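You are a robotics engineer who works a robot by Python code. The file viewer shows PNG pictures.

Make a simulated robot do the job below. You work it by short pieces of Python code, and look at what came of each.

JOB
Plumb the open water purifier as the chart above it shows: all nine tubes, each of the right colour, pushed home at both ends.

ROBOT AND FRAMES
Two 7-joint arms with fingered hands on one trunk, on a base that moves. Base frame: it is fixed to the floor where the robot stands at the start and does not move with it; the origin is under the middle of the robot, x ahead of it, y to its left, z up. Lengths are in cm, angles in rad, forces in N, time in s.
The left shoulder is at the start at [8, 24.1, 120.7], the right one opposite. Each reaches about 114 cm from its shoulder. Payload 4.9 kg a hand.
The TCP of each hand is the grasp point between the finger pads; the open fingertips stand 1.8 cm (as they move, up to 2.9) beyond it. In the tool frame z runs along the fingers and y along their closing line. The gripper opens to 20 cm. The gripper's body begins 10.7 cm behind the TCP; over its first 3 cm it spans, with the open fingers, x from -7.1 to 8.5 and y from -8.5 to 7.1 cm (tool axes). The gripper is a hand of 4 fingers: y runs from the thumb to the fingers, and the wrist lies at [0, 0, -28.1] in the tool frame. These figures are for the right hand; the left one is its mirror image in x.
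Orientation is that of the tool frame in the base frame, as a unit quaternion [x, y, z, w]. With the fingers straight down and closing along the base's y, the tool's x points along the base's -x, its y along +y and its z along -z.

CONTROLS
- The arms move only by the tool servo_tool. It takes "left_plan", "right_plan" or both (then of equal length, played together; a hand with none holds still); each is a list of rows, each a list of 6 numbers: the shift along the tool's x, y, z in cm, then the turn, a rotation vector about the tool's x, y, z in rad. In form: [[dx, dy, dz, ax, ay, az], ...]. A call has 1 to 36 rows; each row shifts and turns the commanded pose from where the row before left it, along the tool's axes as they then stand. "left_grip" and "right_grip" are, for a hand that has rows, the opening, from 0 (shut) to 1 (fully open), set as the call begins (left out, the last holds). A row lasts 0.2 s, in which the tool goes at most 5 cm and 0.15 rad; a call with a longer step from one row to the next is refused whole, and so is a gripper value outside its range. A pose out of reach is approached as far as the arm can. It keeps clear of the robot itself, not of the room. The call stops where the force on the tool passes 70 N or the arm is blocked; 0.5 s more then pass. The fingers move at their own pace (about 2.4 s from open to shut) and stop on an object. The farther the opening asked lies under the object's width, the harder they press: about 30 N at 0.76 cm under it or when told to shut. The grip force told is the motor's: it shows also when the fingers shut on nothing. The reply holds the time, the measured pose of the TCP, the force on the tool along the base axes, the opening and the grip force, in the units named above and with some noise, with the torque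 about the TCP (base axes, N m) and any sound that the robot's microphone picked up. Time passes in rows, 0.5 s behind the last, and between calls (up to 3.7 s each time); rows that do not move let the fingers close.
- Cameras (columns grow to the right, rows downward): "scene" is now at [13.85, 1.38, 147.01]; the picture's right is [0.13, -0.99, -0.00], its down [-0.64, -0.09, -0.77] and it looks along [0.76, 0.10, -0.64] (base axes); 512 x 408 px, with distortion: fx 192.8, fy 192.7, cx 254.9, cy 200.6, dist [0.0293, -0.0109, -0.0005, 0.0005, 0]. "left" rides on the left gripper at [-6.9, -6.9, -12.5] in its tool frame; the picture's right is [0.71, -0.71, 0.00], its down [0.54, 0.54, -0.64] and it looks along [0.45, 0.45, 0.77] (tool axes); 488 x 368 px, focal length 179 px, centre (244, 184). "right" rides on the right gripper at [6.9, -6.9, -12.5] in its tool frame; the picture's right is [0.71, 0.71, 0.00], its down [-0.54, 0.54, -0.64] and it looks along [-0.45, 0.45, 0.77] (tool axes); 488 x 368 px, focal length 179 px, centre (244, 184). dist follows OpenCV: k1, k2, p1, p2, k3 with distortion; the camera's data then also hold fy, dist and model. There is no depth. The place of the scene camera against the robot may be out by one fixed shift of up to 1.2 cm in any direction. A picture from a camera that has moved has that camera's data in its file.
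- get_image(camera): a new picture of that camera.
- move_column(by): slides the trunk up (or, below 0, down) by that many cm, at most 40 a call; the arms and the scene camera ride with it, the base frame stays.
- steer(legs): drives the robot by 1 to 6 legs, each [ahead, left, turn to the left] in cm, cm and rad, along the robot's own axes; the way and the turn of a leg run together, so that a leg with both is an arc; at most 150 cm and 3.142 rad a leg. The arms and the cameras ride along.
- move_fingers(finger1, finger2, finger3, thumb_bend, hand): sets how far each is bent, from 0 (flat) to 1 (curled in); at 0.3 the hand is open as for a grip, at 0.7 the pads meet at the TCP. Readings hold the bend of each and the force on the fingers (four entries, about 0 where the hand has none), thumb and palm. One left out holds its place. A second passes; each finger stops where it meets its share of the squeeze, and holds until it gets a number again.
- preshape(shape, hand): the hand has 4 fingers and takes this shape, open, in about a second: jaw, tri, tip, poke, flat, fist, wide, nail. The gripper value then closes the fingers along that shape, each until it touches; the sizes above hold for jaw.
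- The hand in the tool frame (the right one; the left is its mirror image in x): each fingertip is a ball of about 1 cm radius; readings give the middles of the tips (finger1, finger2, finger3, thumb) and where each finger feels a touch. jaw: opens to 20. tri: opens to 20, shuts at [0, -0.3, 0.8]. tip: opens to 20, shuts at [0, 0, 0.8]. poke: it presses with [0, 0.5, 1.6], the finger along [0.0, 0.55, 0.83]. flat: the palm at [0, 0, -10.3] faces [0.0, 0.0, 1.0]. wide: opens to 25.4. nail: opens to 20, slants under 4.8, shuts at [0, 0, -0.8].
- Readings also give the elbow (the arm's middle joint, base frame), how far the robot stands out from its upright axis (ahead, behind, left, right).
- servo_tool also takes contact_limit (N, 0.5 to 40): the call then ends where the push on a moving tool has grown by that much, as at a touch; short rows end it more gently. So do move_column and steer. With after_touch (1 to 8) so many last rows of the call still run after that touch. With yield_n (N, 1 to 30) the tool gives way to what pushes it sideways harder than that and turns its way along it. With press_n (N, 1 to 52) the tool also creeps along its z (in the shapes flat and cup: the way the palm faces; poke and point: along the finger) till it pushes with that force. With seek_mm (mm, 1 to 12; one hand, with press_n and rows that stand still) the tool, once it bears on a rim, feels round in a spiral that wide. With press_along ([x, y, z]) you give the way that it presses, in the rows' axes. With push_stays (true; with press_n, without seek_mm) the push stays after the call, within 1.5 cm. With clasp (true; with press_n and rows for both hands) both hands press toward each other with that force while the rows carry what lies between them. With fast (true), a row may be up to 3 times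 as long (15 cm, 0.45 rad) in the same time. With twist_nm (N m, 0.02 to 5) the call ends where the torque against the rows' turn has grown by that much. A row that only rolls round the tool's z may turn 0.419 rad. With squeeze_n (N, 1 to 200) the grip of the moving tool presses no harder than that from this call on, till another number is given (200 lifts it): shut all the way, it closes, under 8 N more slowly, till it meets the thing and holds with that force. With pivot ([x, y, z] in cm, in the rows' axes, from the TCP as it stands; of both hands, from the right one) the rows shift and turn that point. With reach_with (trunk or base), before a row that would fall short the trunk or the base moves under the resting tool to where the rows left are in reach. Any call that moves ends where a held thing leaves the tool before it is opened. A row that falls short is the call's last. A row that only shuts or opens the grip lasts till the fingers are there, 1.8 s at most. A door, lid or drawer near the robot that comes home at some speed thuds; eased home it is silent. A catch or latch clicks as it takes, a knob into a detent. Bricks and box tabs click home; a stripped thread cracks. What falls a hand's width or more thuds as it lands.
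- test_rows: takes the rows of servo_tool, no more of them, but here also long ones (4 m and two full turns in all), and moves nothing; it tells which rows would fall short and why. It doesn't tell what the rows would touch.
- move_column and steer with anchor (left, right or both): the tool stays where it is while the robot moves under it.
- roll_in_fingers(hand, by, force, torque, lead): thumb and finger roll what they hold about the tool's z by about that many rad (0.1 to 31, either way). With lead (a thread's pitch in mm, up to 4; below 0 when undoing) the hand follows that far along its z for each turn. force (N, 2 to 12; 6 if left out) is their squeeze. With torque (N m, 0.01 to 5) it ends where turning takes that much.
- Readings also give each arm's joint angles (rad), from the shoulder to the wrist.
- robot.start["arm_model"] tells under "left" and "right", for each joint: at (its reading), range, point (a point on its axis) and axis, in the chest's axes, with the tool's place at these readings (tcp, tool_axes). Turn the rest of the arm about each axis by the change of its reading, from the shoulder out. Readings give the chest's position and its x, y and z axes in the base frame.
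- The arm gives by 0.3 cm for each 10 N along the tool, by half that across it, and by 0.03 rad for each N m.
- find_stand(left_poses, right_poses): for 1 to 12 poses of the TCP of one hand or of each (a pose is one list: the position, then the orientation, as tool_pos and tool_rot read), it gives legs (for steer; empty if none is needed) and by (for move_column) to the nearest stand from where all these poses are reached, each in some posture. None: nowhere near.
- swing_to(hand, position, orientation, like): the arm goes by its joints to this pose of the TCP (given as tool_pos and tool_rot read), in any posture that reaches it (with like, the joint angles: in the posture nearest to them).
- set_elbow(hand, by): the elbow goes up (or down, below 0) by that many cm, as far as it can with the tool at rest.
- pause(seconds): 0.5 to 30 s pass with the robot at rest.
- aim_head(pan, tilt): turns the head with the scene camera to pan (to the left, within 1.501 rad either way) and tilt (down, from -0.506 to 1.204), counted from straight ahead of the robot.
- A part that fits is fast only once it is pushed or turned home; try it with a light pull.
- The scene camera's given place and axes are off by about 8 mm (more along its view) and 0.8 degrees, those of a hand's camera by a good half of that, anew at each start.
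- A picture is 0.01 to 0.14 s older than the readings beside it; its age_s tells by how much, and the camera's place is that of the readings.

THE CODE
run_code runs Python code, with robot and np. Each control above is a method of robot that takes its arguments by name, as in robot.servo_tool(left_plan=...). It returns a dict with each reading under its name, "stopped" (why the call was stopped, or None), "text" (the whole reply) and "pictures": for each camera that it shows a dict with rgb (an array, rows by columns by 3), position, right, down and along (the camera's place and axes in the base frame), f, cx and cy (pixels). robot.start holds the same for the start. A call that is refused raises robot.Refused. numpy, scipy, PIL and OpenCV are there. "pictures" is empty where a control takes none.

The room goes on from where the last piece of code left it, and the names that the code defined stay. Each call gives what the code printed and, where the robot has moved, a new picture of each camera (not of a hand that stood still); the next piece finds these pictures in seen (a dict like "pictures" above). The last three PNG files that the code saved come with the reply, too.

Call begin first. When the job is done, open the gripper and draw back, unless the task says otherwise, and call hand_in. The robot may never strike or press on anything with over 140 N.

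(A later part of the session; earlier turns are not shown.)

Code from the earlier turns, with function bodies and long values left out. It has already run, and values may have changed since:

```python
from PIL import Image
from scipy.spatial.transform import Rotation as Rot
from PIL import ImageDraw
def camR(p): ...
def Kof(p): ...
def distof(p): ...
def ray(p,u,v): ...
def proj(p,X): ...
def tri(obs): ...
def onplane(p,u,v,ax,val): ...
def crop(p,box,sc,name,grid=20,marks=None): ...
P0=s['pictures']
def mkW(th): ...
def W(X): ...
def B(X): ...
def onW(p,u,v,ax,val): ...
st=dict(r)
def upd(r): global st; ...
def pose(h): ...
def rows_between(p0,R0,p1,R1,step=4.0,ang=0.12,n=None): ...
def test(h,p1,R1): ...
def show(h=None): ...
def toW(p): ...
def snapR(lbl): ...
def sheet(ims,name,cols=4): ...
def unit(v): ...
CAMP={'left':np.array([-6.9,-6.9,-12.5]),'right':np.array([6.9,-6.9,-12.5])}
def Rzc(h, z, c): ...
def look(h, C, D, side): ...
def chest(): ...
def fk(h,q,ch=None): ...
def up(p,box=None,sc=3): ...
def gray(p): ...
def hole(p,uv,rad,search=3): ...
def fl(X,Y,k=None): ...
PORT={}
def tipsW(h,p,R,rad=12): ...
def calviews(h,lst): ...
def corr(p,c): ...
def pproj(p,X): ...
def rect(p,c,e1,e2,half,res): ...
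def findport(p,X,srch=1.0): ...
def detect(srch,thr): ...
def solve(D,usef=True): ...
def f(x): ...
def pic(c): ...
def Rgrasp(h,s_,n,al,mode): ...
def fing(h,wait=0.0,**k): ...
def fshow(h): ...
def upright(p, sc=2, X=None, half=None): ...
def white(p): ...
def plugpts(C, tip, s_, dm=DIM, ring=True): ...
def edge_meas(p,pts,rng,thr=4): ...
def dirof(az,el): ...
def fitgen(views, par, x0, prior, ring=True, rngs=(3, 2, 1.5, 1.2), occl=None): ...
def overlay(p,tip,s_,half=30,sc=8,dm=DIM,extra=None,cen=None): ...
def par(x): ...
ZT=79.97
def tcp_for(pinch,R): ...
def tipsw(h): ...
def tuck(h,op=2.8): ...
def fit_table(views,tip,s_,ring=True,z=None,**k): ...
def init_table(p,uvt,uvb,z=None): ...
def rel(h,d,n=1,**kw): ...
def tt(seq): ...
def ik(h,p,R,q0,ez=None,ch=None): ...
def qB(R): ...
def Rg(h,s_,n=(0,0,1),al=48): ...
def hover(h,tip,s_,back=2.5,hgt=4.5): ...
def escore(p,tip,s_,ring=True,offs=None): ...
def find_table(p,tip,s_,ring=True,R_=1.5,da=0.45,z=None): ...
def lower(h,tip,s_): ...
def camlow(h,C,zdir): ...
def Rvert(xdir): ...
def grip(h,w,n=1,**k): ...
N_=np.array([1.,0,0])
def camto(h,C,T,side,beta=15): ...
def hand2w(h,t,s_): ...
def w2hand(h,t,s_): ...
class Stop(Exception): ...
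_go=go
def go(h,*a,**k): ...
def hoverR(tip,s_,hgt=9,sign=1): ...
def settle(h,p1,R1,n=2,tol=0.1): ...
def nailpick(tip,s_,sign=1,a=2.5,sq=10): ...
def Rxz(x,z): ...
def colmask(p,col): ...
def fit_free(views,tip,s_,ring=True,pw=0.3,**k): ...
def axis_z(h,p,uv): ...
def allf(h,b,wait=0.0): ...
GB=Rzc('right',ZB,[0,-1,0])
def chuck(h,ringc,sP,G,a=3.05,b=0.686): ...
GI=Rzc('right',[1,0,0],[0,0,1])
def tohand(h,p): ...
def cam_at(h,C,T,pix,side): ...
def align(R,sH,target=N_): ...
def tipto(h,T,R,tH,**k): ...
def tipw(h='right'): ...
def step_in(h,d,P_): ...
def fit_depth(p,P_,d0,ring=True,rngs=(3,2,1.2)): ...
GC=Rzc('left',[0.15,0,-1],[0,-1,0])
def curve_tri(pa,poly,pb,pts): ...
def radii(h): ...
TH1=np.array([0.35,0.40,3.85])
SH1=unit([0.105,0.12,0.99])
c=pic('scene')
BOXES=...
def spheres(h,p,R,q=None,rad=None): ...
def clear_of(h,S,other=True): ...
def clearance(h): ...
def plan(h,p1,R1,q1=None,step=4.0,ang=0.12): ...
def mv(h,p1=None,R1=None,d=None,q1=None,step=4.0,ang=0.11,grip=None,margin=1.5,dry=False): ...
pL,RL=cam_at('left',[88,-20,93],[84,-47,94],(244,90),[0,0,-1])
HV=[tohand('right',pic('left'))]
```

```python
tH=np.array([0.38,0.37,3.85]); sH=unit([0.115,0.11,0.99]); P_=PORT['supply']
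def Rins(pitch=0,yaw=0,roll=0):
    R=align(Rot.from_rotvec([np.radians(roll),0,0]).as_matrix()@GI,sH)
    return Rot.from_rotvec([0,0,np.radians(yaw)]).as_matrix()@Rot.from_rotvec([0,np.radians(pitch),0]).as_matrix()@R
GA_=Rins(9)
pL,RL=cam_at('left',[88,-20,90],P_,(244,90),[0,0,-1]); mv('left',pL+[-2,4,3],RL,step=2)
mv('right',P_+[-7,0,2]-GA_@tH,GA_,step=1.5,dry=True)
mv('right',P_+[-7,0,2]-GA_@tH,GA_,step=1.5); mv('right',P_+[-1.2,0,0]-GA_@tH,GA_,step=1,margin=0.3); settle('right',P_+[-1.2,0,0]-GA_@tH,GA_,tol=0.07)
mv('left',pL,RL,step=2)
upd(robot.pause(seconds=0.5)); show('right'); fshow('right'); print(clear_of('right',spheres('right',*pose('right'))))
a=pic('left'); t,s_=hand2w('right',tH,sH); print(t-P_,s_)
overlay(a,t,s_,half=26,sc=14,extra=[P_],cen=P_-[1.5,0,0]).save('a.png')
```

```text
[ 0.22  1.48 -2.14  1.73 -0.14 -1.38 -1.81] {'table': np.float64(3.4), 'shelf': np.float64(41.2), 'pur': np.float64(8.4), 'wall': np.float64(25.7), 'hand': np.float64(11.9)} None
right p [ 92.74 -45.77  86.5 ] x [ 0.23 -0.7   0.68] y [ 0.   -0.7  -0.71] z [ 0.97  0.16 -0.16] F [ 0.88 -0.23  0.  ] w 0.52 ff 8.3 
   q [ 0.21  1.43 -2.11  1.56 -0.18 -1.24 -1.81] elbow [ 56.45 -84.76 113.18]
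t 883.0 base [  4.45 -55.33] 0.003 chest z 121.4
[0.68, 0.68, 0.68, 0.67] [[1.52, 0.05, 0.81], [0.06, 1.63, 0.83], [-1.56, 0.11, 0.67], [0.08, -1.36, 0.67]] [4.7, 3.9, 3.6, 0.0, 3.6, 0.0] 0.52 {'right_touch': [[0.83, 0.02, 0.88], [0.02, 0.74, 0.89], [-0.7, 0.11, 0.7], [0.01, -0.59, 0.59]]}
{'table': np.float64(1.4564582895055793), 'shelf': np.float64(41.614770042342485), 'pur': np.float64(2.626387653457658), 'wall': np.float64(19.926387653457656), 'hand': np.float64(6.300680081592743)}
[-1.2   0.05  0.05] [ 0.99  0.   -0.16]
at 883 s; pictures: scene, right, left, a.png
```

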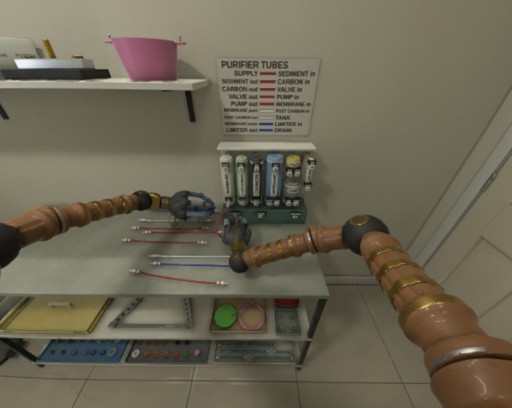

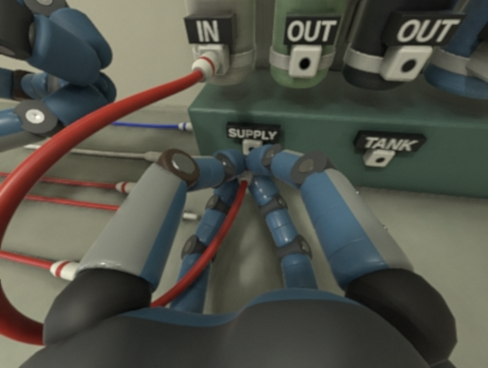

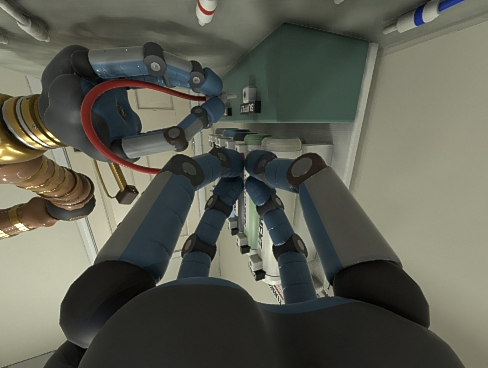

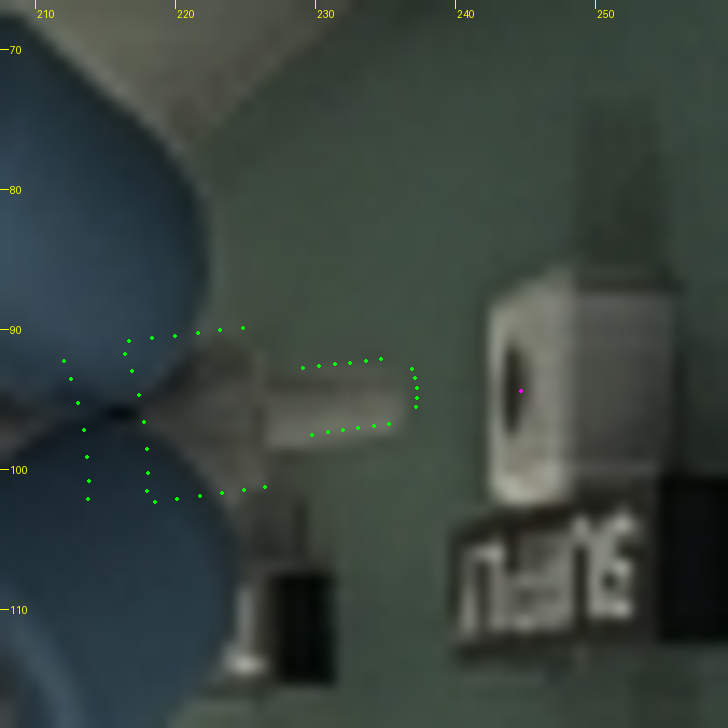

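```python
HEARD=[]
_upd=upd
def upd(r):
    if r.get('heard'): HEARD.append(r['heard'])
    return _upd(r)
def enter(P_,corr_=(0,0),h='right'):
    d=tipw()-P_
    rel(h,[0.3,corr_[0],corr_[1]],2)
    r=rel(h,[0.75-d[0]-0.3,0,0],int((0.75-d[0]-0.3)/0.08),contact_limit=4.5)
    F,r=step_in(h,[0,0,0],P_); return tipw()[0]-P_[0],F
dep,F=enter(P_,(-0.03,-0.13)); b=pic('left'); t,s_=hand2w('right',tH,sH)
overlay(b,t,s_,half=26,sc=14,extra=[P_],cen=P_-[1.5,0,0]).save('a.png'); fshow('right')
```

```text
STOPPED: stopped in row 20 (right hand): the force on the tool changed by as much as was asked; the commanded pose now lies on the row's line, as far along as the tool got
[ 0.49 -0.04  0.01] [-1.42  0.32 -0.27] [5.0, 4.5, 4.1, 0.0, 3.8, 0.1] []
[0.68, 0.68, 0.68, 0.67] [[1.52, 0.05, 0.81], [0.1, 1.62, 0.78], [-1.56, 0.11, 0.67], [0.02, -1.26, 0.56]] [5.0, 4.5, 4.1, 0.0, 3.8, 0.1] 0.5 {'right_touch': [[0.69, 0.03, 0.8], [0.12, 0.77, 0.86], [-0.71, 0.11, 0.61], [-0.05, -0.57, 0.51]]}
at 889 s; pictures: scene, right, a.png
```

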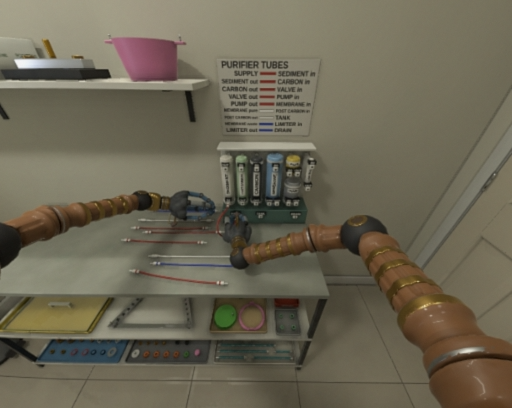

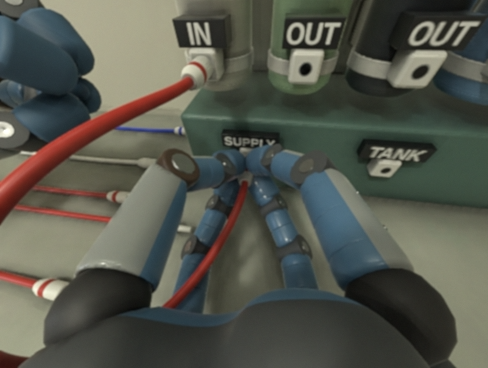

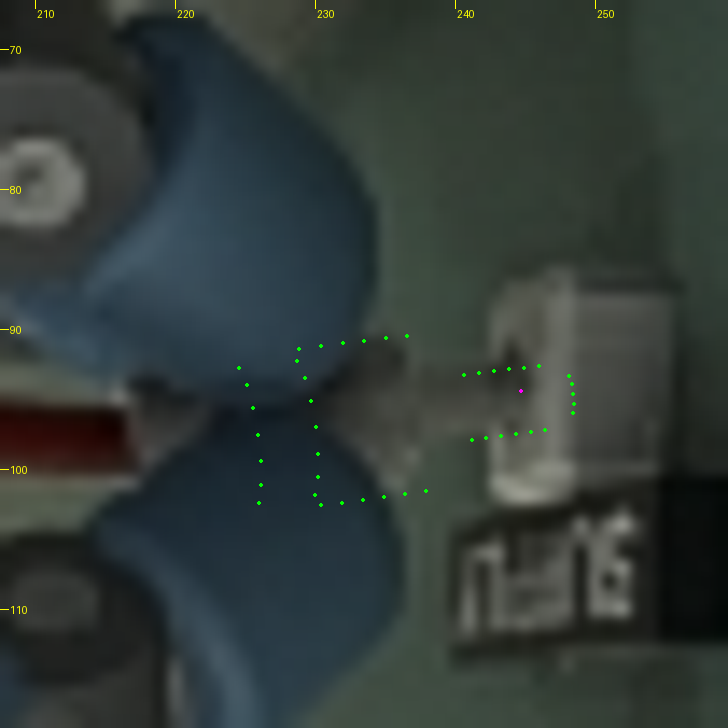

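```python
def cen(h='right'): p,R=pose(h); return p+R@np.array([0,0,0.85])
def step_in(h,d,P_,nz=2):
    p,R=pose(h); row=[float(x) for x in R.T@np.array(d,float)]+[0,0,0]
    r=upd(robot.servo_tool(**{h+'_plan':[row]+[[0]*6]*nz}))
    F=W(st.get(h+'_mean force',st[h+'_wrist_force'])); print(cen(h)-P_,F,[st[h+'_finger forces'][i] for i in(0,1,2,4)]); return F,r
def push_home(P_,fmax=22,n=16,h='right'):
    HEARD.clear(); allf(h,0.70,0.5)
    for i in range(n):
        F,r=step_in(h,[0.17,0,0],P_)
        if HEARD or F[0]<-fmax: break
    print('heard:',HEARD); return bool(HEARD)
for k in range(3): step_in('right',[0.1,0,-0.16],P_)
ok=push_home(P_); fshow('right')
b=pic('left'); overlay(b,P_+[1.4,0,0],N_,half=26,sc=14,extra=[P_],cen=P_-[1.5,0,0]).save('a.png')
```

```text
[-2.62 -0.09  0.37] [-2.17 -0.13  0.9 ] [5.4, 4.3, 4.0, 4.1]
[-2.21  0.03  0.  ] [-2.32 -0.44  0.04] [1.1, 1.3, 1.2, 0.2]
[-2.15  0.11 -0.07] [-0.42 -0.59 -0.23] [2.0, 2.3, 1.6, 2.4]
[-2.27 -0.02  0.14] [-4.96 -1.04  2.57] [13.7, 8.3, 9.7, 0.0]
[-2.24 -0.01  0.14] [-7.33 -1.21  3.05] [14.4, 8.5, 10.1, 0.1]
[-2.21  0.09  0.15] [-11.59  -2.27   3.25] [16.3, 8.5, 10.7, 0.0]
[-1.9   0.21  0.14] [-10.12  -1.29   3.16] [13.0, 8.9, 12.0, 2.5]
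[-1.88  0.24  0.19] [-11.28   0.56   4.04] [13.7, 9.0, 12.7, 3.3]
[-1.69  0.14 -0.05] [-12.54  -0.65   2.96] [13.3, 8.6, 11.0, 3.3]
[-1.5   0.4   0.17] [-15.27  -0.31   6.06] [15.5, 9.0, 11.8, 4.4]
[-1.48 -0.07  0.08] [-15.55  -1.37   4.09] [24.9, 6.9, 10.2, 1.7]
[-1.42  0.13  0.17] [-15.1   -2.31   6.07] [21.5, 7.8, 10.7, 2.7]
[-1.37  0.13  0.17] [-18.02  -1.88   6.44] [25.7, 8.0, 11.3, 3.1]
[-1.23  0.04  0.2 ] [-21.71  -2.92   7.18] [28.4, 8.2, 11.4, 3.1]
[-1.21  0.04  0.21] [-24.26  -3.45   7.28] [31.0, 8.7, 11.5, 3.2]
heard: []
[0.7, 0.65, 0.67, 0.69] [[1.12, 0.01, 0.88], [-0.23, 1.76, 1.34], [-1.5, -0.04, 1.0], [-0.01, -1.01, 0.84]] [31.0, 8.7, 11.5, 0.0, 3.2, 0.0] 0.0 {'right_touch': [[0.72, 0.21, 1.39], [-0.19, 1.14, 1.24], [-0.97, 0.21, 0.86], [-0.04, -0.25, 0.9]]}
at 904 s; pictures: scene, right, a.png
```

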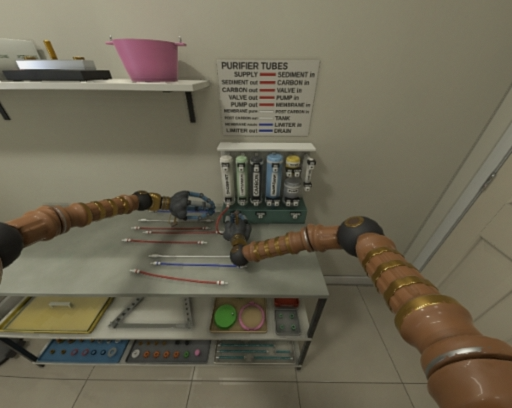

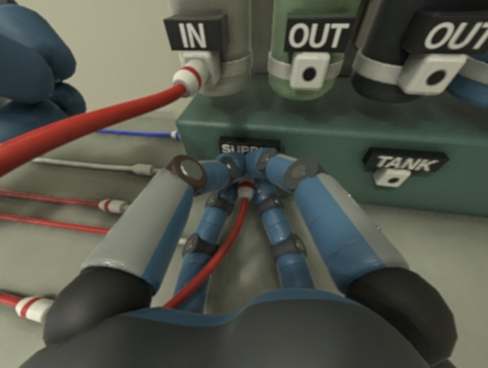

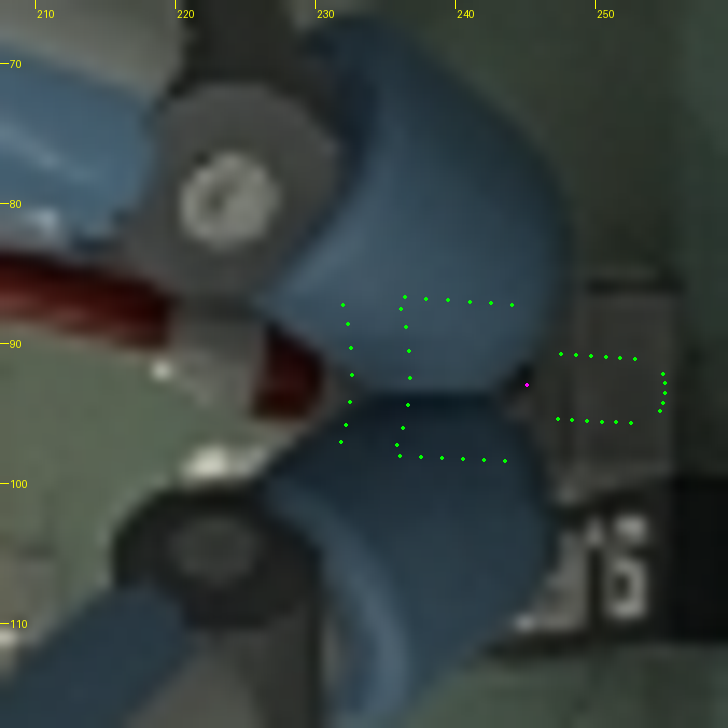

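```python
rel('right',[-0.7,0,0],2); allf('right',0.665); rel('right',[-2.6,0,0],4); upd(robot.pause(seconds=0.5)); fshow('right'); print(cen()-P_)
b=pic('left'); a=pic('right')
sheet([overlay(b,P_+[0.5,0,0],N_,half=26,sc=14,extra=[P_],cen=P_-[1.5,0,0]),overlay(a,P_+[0.5,0,0],N_,half=26,sc=14,extra=[P_],cen=P_-[2.5,0,0])],'a.png',2)
```

```text
[0.66, 0.66, 0.66, 0.66] [[1.89, 0.01, 0.78], [0.01, 1.99, 0.83], [-2.0, -0.05, 0.84], [0.05, -2.06, 0.79]] [0.0, 0.0, 0.0, 0.0, 0.1, 0.1] 1.25 {}
[-3.34  0.15 -0.02]
at 907 s; pictures: scene, right, a.png
```

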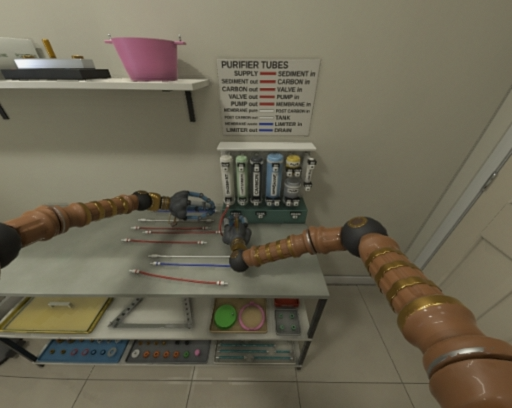

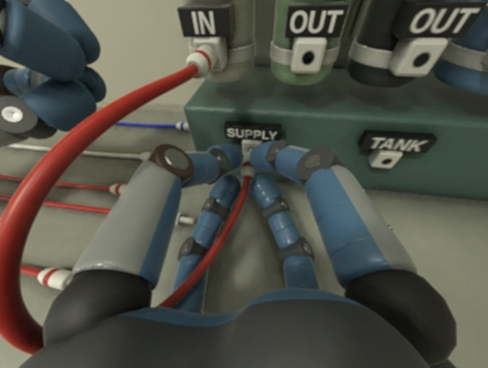

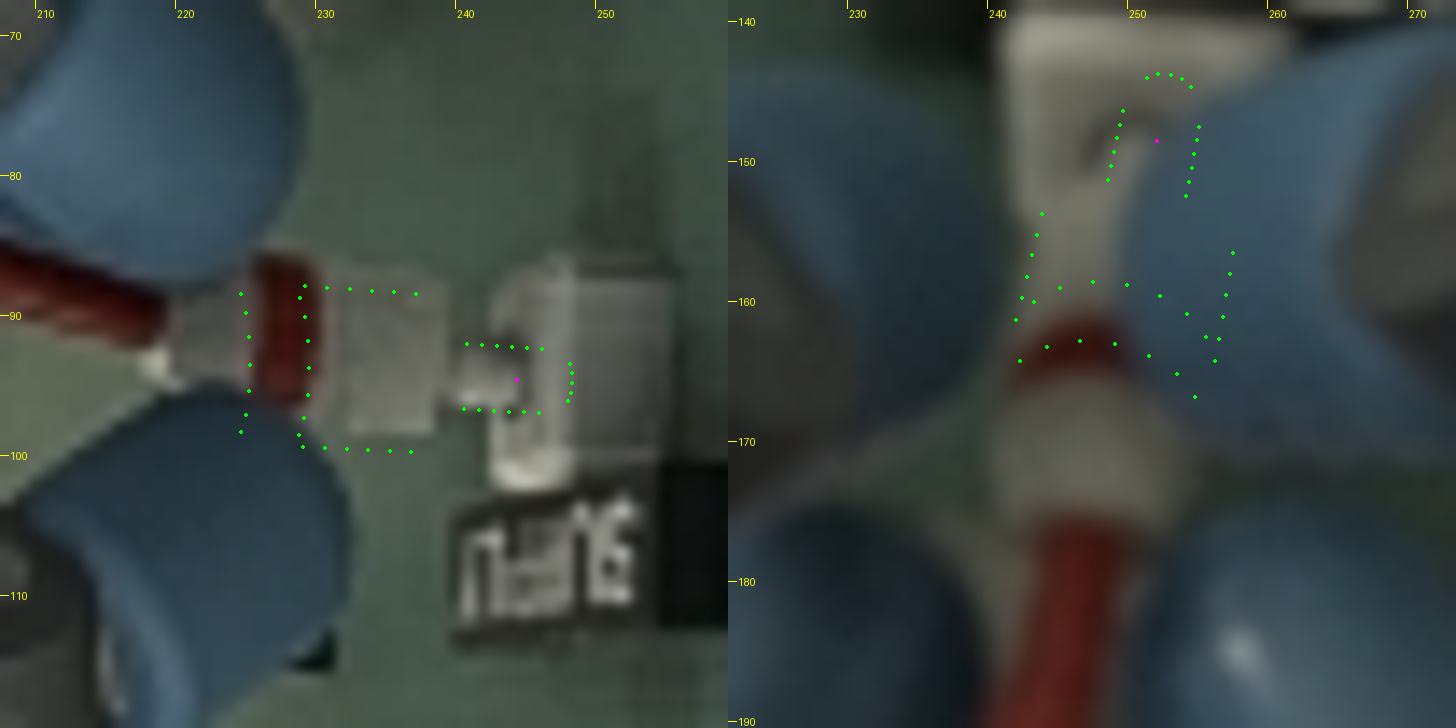

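```python
def goto_cen(X,h='right'):
    for i in range(2):
        d=np.array(X)-cen(h)
        if np.linalg.norm(d)<0.06: break
        rel(h,d,max(1,int(np.linalg.norm(d)/0.4)))
goto_cen(P_+[-2.5,0,0.03]); print(cen()-P_)
allf('right',0.68); allf('right',0.69,0.5); fshow('right'); print(W(st['right_mean force']))
def push_soft(P_,fmax,n,dx=0.15,umax=-1.55,h='right',k=0.03):
    F=W(st.get(h+'_mean force',st[h+'_wrist_force']))
    for i in range(n):
        lat=np.clip(F[1:]*k,-0.08,0.08)*(np.abs(F[1:])>0.8)
        F,r=step_in(h,[dx,lat[0],lat[1]],P_,3)
        if HEARD or F[0]<-fmax or cen(h)[0]-P_[0]>umax: break
    return F
HEARD.clear(); push_soft(P_,7.5,8); fshow('right')
b=pic('left'); overlay(b,P_+[1.0,0,0],N_,half=26,sc=14,extra=[P_],cen=P_-[1.5,0,0]).save('a.png')
```

```text
[-2.59 -0.    0.08]
[0.67, 0.66, 0.67, 0.7] [[1.37, -0.02, 1.06], [0.01, 1.58, 1.1], [-1.37, -0.03, 1.1], [-0.01, -1.26, 0.97]] [8.9, 8.5, 6.3, 0.1, 7.6, 0.0] 0.42 {'right_touch': [[0.7, 0.06, 1.17], [0.09, 0.8, 1.02], [-0.7, 0.14, 0.93], [-0.03, -0.61, 1.03]]}
[-2.88 -0.92  0.08]
[-2.44 -0.04  0.13] [-1.2  -0.55  0.28] [2.2, 6.6, 3.5, 7.0]
[-2.42 -0.14 -0.05] [-4.08 -0.46  0.18] [7.4, 7.0, 7.8, 6.9]
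[-2.39 -0.14 -0.02] [-4.7   0.04 -0.33] [7.7, 7.3, 7.9, 7.0]
[-2.36 -0.13 -0.03] [-6.9  -0.98 -0.1 ] [8.3, 7.8, 7.9, 7.4]
[-2.17 -0.11 -0.11] [-8.64 -1.2   0.02] [8.7, 8.1, 7.9, 7.8]
[0.68, 0.68, 0.67, 0.68] [[1.41, -0.02, 0.91], [0.01, 1.44, 0.93], [-1.48, 0.02, 0.99], [-0.01, -1.38, 0.83]] [8.7, 8.1, 7.9, 0.0, 7.8, 0.0] 0.39 {'right_touch': [[0.68, -0.07, 1.12], [0.0, 0.69, 0.88], [-0.76, -0.03, 0.85], [0.0, -0.66, 0.76]]}
at 916 s; pictures: scene, right, a.png
```

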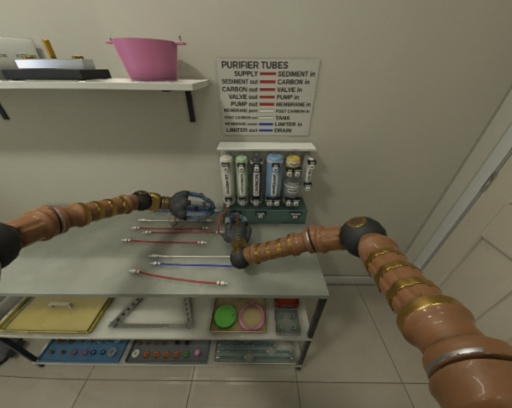

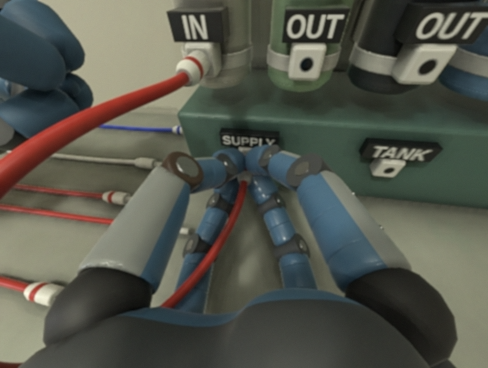

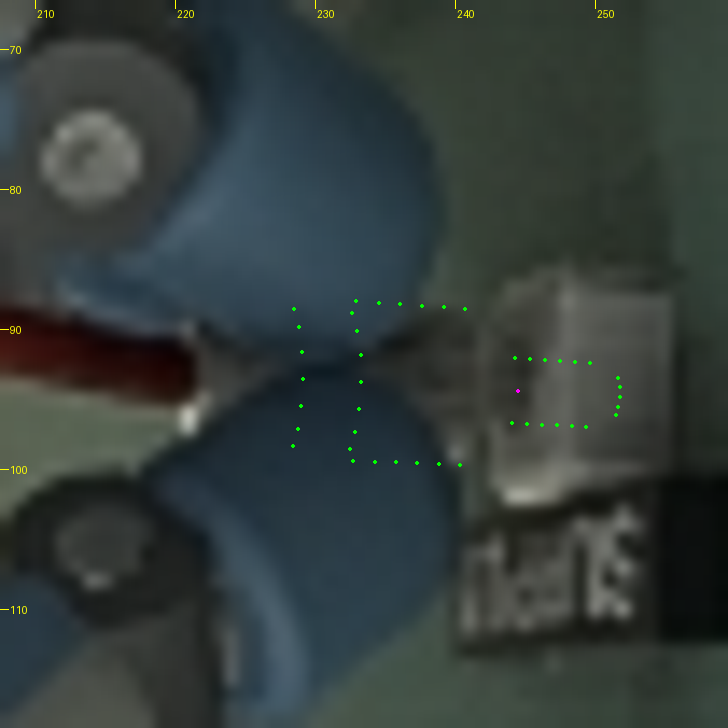

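```python
allf('right',0.70,0.5); fshow('right'); HEARD.clear(); push_soft(P_,20,10,umax=-1.5); print(HEARD); fshow('right')
b=pic('left'); overlay(b,P_+[1.4,0,0],N_,half=26,sc=14,extra=[P_],cen=P_-[1.5,0,0]).save('a.png')
```

```text
[0.67, 0.66, 0.67, 0.7] [[1.5, 0.05, 0.96], [0.03, 1.56, 1.09], [-1.4, 0.07, 1.01], [-0.01, -1.26, 0.92]] [6.2, 12.1, 9.0, 0.0, 14.0, 0.0] 0.42 {'right_touch': [[0.61, 0.08, 1.05], [0.04, 0.89, 1.12], [-0.73, 0.06, 0.78], [0.02, -0.48, 0.98]]}
[-2.04 -0.1   0.02] [-10.89  -0.5    1.58] [13.2, 11.7, 10.7, 14.1]
[-1.87 -0.06  0.2 ] [-10.25  -0.81   0.34] [12.5, 11.9, 10.7, 13.4]
heard snap
[-1.68 -0.04  0.13] [-9.9   0.1  -0.19] [11.9, 11.7, 10.9, 13.6]
['snap']
[0.67, 0.66, 0.67, 0.69] [[1.35, 0.09, 0.98], [-0.06, 1.49, 1.14], [-1.53, 0.06, 1.03], [-0.01, -1.26, 0.92]] [11.9, 11.7, 10.9, 0.0, 13.6, 0.1] 0.36 {'right_touch': [[0.71, -0.04, 1.23], [-0.09, 0.75, 1.11], [-0.86, 0.02, 0.92], [0.04, -0.54, 0.87]]}
at 921 s; pictures: scene, right, a.png
```

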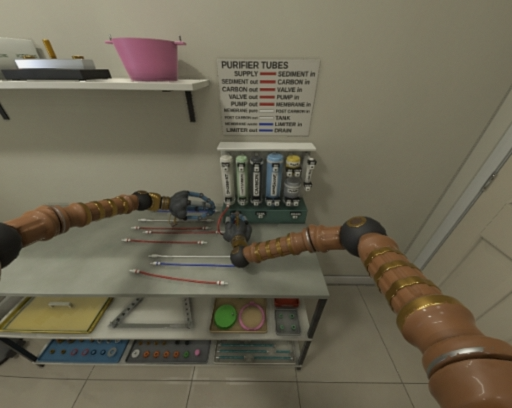

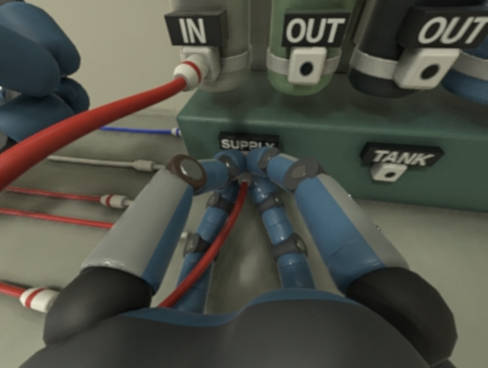

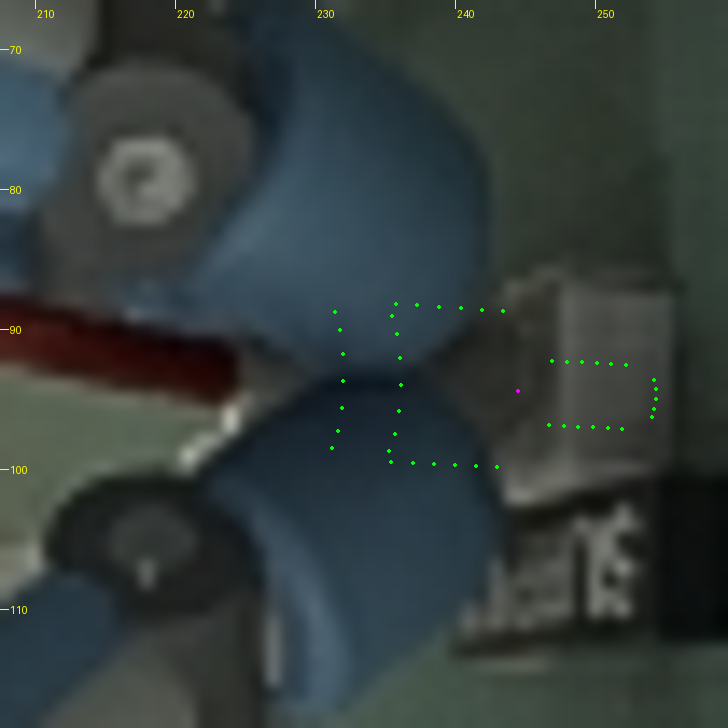

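```python
def finish(P_,h='right'):
    F=W(st.get(h+'_mean force',st[h+'_wrist_force']))
    for i in range(3):
        if F[0]<-13: break
        F,r=step_in(h,[0.12,0,0],P_,3)
    c0=cen(h)[0]
    for i in range(9):
        F,r=step_in(h,[-0.3 if F[0]<-5 else -0.14,0,0],P_,3)
        if F[0]>3: break
    print('pull',F[0],'moved',cen(h)[0]-c0)
    allf(h,0.655); return F[0]>3
print(finish(P_)); rel('right',[-3.5,0,0.3],4); b=pic('left'); d=fit_depth(b,P_,1.4); print(d)
overlay(b,P_+[1.4,0,0],N_,half=26,sc=14,extra=[P_],cen=P_-[1.5,0,0]).save('a.png')
grip('right',5,2); mv('left',d=[-4,10,6]); mv('right',d=[-12,-2,3],step=1.5); mv('right',d=[-3,-14,10]); 
crop(pic('scene'),(120,150,330,300),5,'b.png')
```

```text
[-1.62 -0.08  0.16] [-10.72  -0.47   0.39] [12.5, 11.8, 10.8, 14.0]
[-1.6  -0.09  0.18] [-13.48  -0.14   0.1 ] [12.6, 12.2, 11.0, 14.1]
[-1.63 -0.1   0.17] [-8.84  0.94  0.47] [11.8, 11.3, 10.8, 14.2]
[-1.67 -0.11  0.17] [-1.62  2.64  0.16] [10.7, 10.4, 10.6, 13.6]
[-1.68 -0.11  0.17] [1.02 2.1  0.4 ] [10.4, 10.1, 10.2, 13.0]
[-1.78 -0.22  0.23] [4.1  2.48 0.09] [9.9, 9.7, 10.0, 12.5]
pull 4.1005407975788035 moved -0.17579028840967226
True
(np.float64(19.544459365135015), np.float64(1.5000000000000007))
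at 935 s; pictures: scene, right, left, a.png, b.png
```

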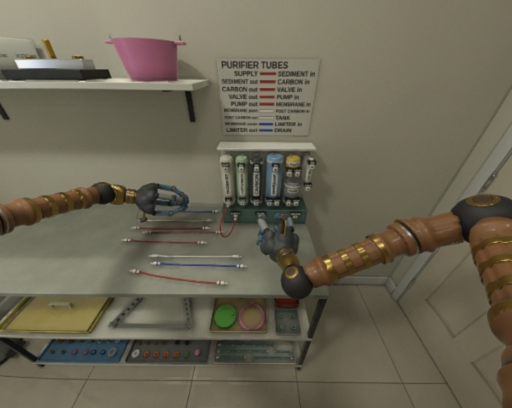

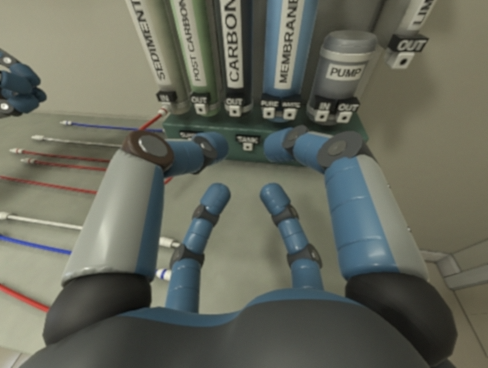

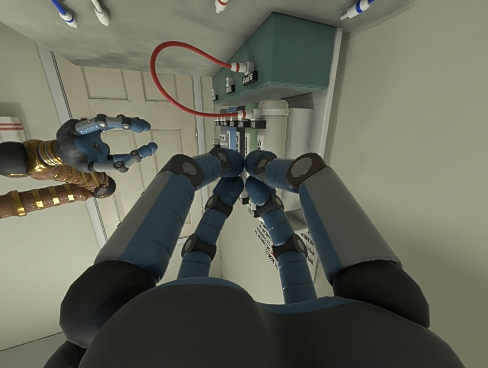

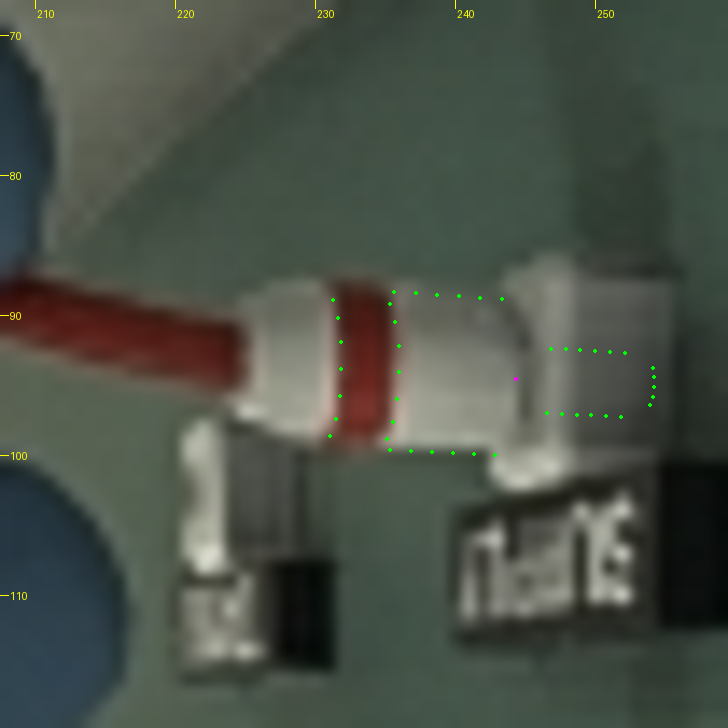

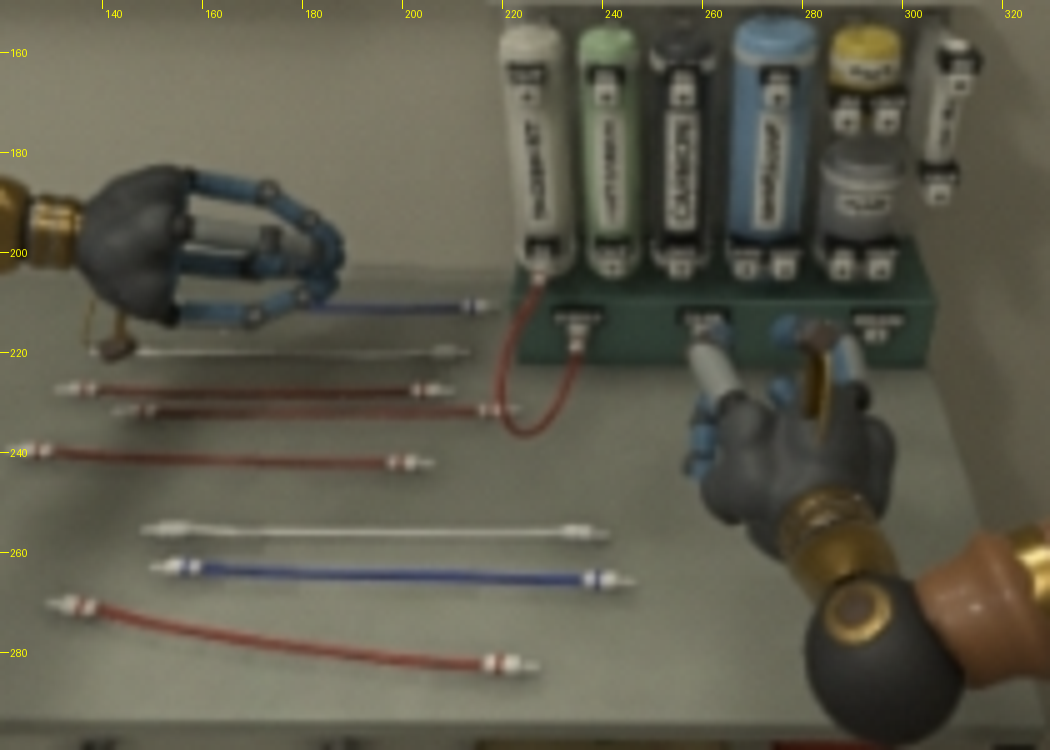

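```python
mv('right',[62,-70,104],GB)
RN=Rvert([0,-1,0]); print(RN[:,1])
mv('left',[76,-18,102],RN); upd(robot.preshape(shape='nail',hand='left')); grip('left',2.2,3); show('left')
upd(robot.pause(seconds=1)); a=pic('left')
def tabview(p,c,half=25,res=0.05,name=None,marks=()):
    im=Image.fromarray(rect(p,[c[0],c[1],ZT+0.35],[0,-1,0],[-1,0,0],half,res)); d=ImageDraw.Draw(im); n=int(half/res)
    for v in range(int(c[1]-half)//5*5,int(c[1]+half)+1,5):
        x=n+(c[1]-v)/res; d.line([x,0,x,8],fill='yellow'); d.text((x+2,8),str(v),fill='yellow')
    for u in range(int(c[0]-half)//5*5,int(c[0]+half)+1,5):
        y=n+(c[0]-u)/res; d.line([0,y,8,y],fill='yellow'); d.text((10,y-5),str(u),fill='yellow')
    for m in marks:
        x=n+(c[1]-m[1])/res;y=n+(c[0]-m[0])/res; d.line([x-6,y,x+6,y],fill=(0,255,0)); d.line([x,y-6,x,y+6],fill=(0,255,0))
    if name: im.save(name)
    return im
tabview(a,[80,-25],name='a.png')
```

```text
[-1. -0. -0.]
left p [ 76.13 -18.05 102.14] x [ 0. -1. -0.] y [-1. -0.  0.] z [-0.  0. -1.] F [-0.14 -0.37 -0.6 ] w 2.19 ff 0.0 
   q [ 0.96  1.97 -1.78  1.62 -1.17  1.35  0.58] elbow [ 39.49   0.63 137.91]
t 949.3 base [  4.45 -55.33] 0.003 chest z 121.22
at 950 s; pictures: scene, right, left, a.png
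```

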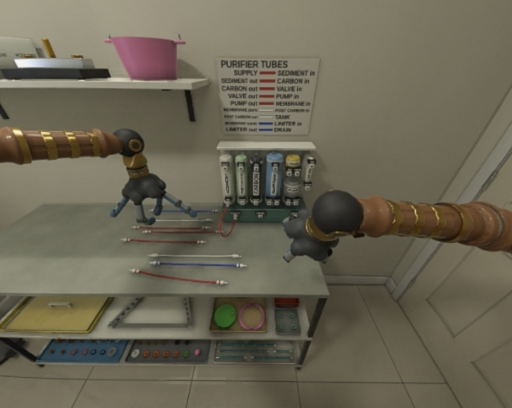

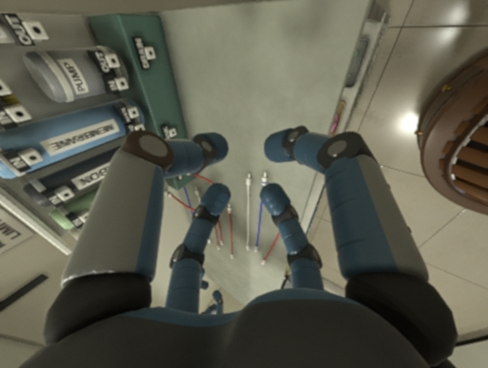

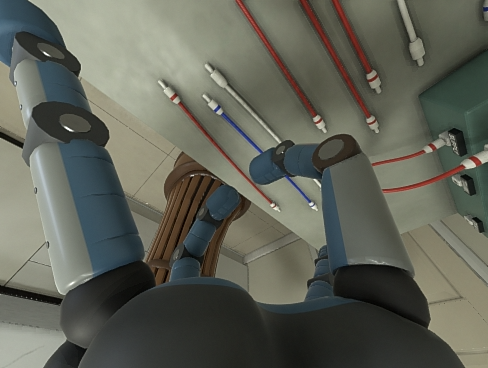

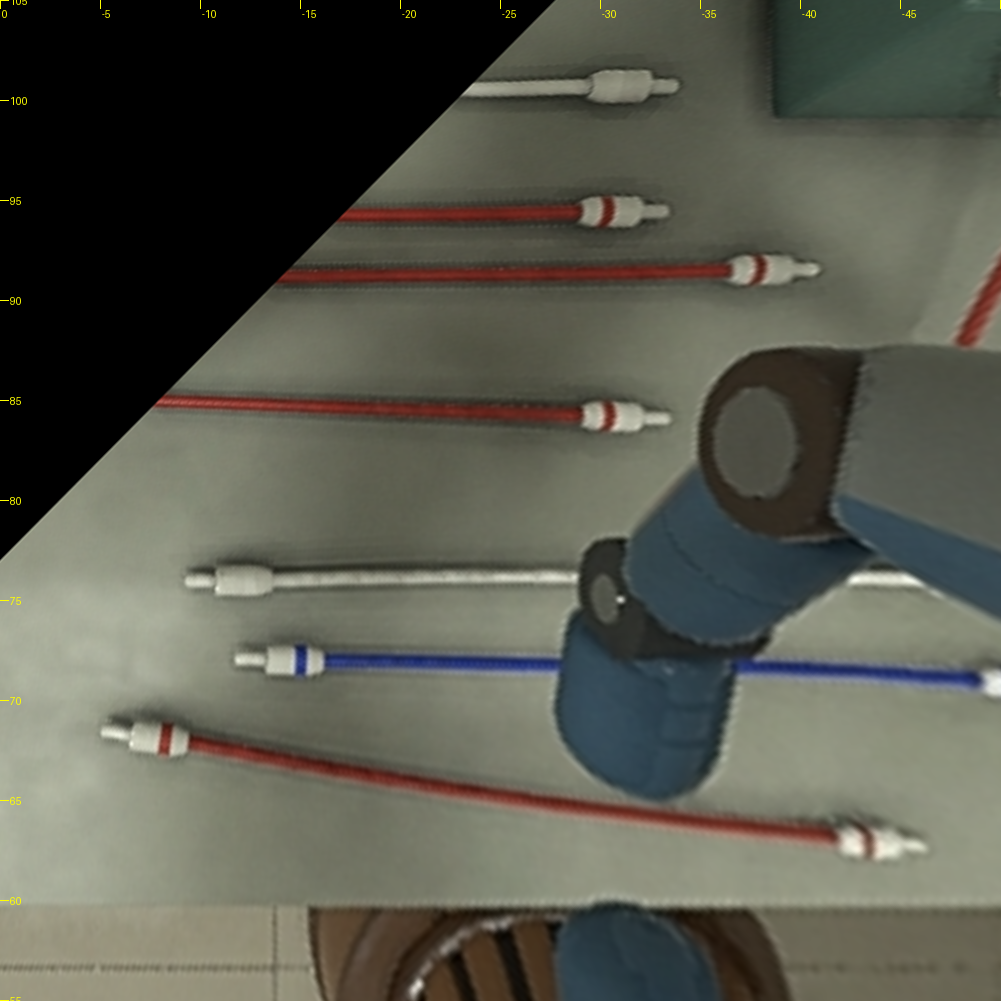

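```python
def cage(h,pin,Rv):
    mv(h,[pin[0],pin[1],ZT+6],Rv); go(h,[pin[0],pin[1],ZT+2.2],Rv,step=1.5); settle(h,np.array([pin[0],pin[1],ZT+1.8]),Rv)
    go(h,[pin[0],pin[1],ZT+0.7],Rv,step=0.5)
    upd(robot.servo_tool(**{h+'_plan':[[0]*6]*8},press_n=3)); print(pose(h)[0]); fshow(h)
    upd(robot.servo_tool(**{h+'_plan':[[0]*6]*6,h+'_grip':0},squeeze_n=10,press_n=3)); print(pose(h)[0]); fshow(h)
    rel(h,[0,0,2.4],3); rel(h,[0,0,4],3); fshow(h)
cage('left',[76.4,-19],RN)
```

```text
[ 76.14 -18.88  80.12]
[0.0, 0.71, 0.0, 0.6] [[-14.54, 0.01, -1.3], [0.02, 2.05, -0.78], [14.62, -0.02, -1.28], [-0.02, -2.08, -0.81]] [0.0, 0.0, 0.0, 0.0, 1.0, 0.0] 2.2 {'left_touch': [None, None, None, [0.02, -2.05, 0.22]]}
[ 76.39 -18.96  80.4 ]
[0.11, 0.74, 0.0, 0.66] [[-13.69, 0.03, -0.47], [0.0, 1.02, -0.67], [14.23, 0.06, -1.03], [0.06, -0.7, -0.7]] [2.3, 0.1, 0.0, 0.0, 0.0, 0.0] 0.01 {'left_touch': [[-13.6, 0.0, 0.23], None, None, None]}
[0.26, 0.74, 0.26, 0.66] [[-11.58, -0.01, 0.54], [0.0, 1.02, -0.67], [11.48, -0.01, 0.74], [0.06, -0.7, -0.7]] [0.1, 0.0, 0.0, 0.0, 0.0, 0.0] 0.01 {}
at 961 s; pictures: scene, left
```

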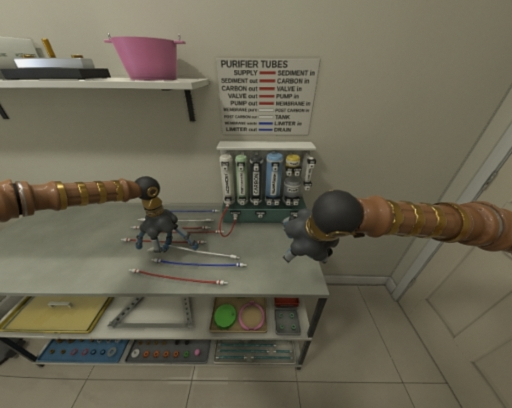

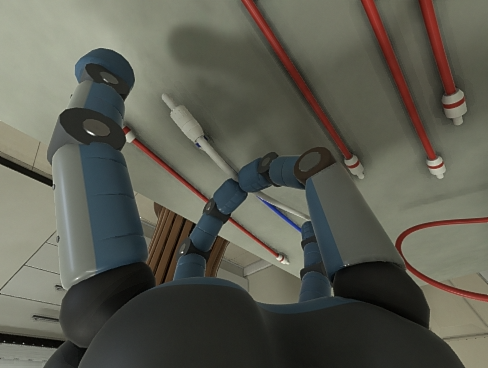

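```python
RP=Rxz([0,-1,0],[0.25,0,-0.97])
def present(X0=(73,-54,97)):
    p=pose('left')[0]
    mv('left',[min(p[0],76),(p[1]-42)/2,106],RN,step=2); mv('left',[73,-42,123],RP,step=2)
    mv('right',[60,-58,98],GB,grip=12); upd(robot.pause(seconds=2)); mv('right',np.array(X0)+[-7,0,1],GB); upd(robot.pause(seconds=1))
def twoview(X,name='a.png',ha=40,hb=60):
    global a,b
    a=pic('left'); b=pic('right'); ims=[]
    for p,hf in((a,ha),(b,hb)):
        c=pproj(p,np.array(X,float)).astype(int); ims.append(crop(p,(c[0]-hf,c[1]-hf,c[0]+hf,c[1]+hf),360/hf,None,grid=10,marks=pproj(p,np.array(X,float))))
    sheet(ims,name,2)
present(); twoview([73,-54,97])
```

```text
at 973 s; pictures: scene, right, left, a.png
```

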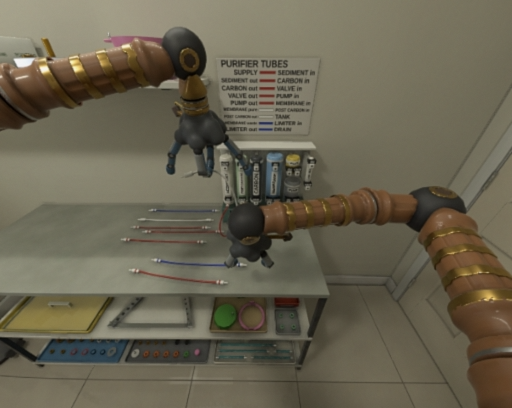

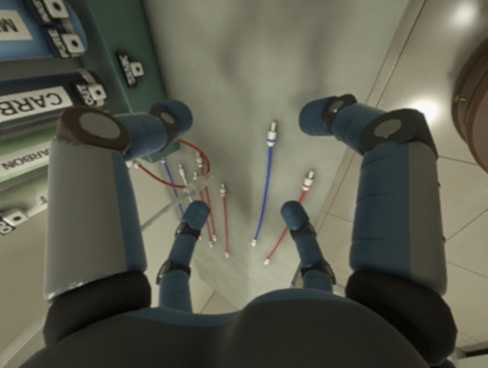

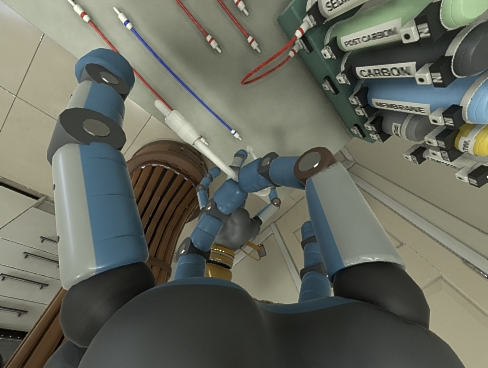

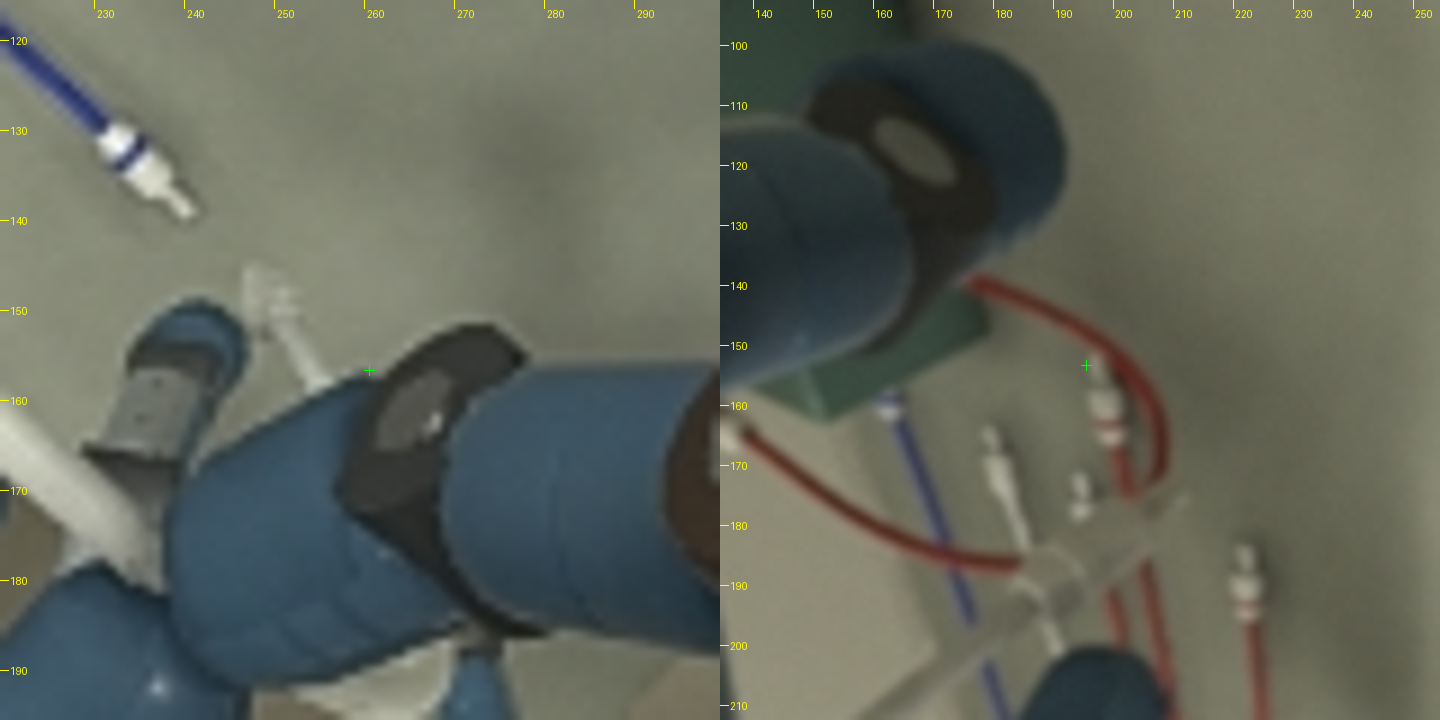

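```python
rear,e=tri([(a,250.3,150.5),(b,186.5,191.5)]); tp,e2=tri([(a,247.5,145),(b,211.5,175.5)]); print(rear,e,tp,e2,np.linalg.norm(tp-rear))
sP=unit(tp-rear); ringc=rear+1.05*sP
def enh(im):
    x=np.array(im).astype(float); lo,hi=np.percentile(x,2),np.percentile(x,99.5); return Image.fromarray(np.clip((x-lo)/(hi-lo)*255,0,255).astype(np.uint8))
def prechuck(ringc,sP,G=None,aa=3.15,h='right'):
    G=GB if G is None else G
    tgt=ringc+(3.15-aa)*sP-G@np.array([0,0,0.85]); p,_=pose(h); d=tgt-p
    ex=np.cross(G[:,2],G@unit([CAMP[h][0],CAMP[h][1],0])); exh=unit([ex[0],ex[1],0])
    go(h,tgt-exh*(d@exh)*0.6,G,step=1.5); go(h,tgt,G,step=1.0,grip=0.3); settle(h,tgt,G,tol=0.08)
    upd(robot.servo_tool(**{h+'_plan':[[0]*6]*3,h+'_grip':3.0/20},squeeze_n=60)); p0=pic(h)
    overlay(p0,ringc+3.15*sP,sP,half=35,sc=10,cen=ringc).save('a.png'); return p0
p0=prechuck(ringc,sP); enh(crop(p0,(210,135,280,205),10,None,grid=10,marks=pproj(p0,np.array([ringc-1.05*sP,ringc+3.15*sP])))).save('a.png')
```

```text
[ 72.84 -50.12  99.34] [array([ 0.9, -0.1]), array([1.4, 1.1])] [ 72.78 -50.03  95.38] [array([-0.1,  0. ]), array([-0.2, -0.2])] 3.962240847999691
at 978 s; pictures: scene, right, a.png
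```

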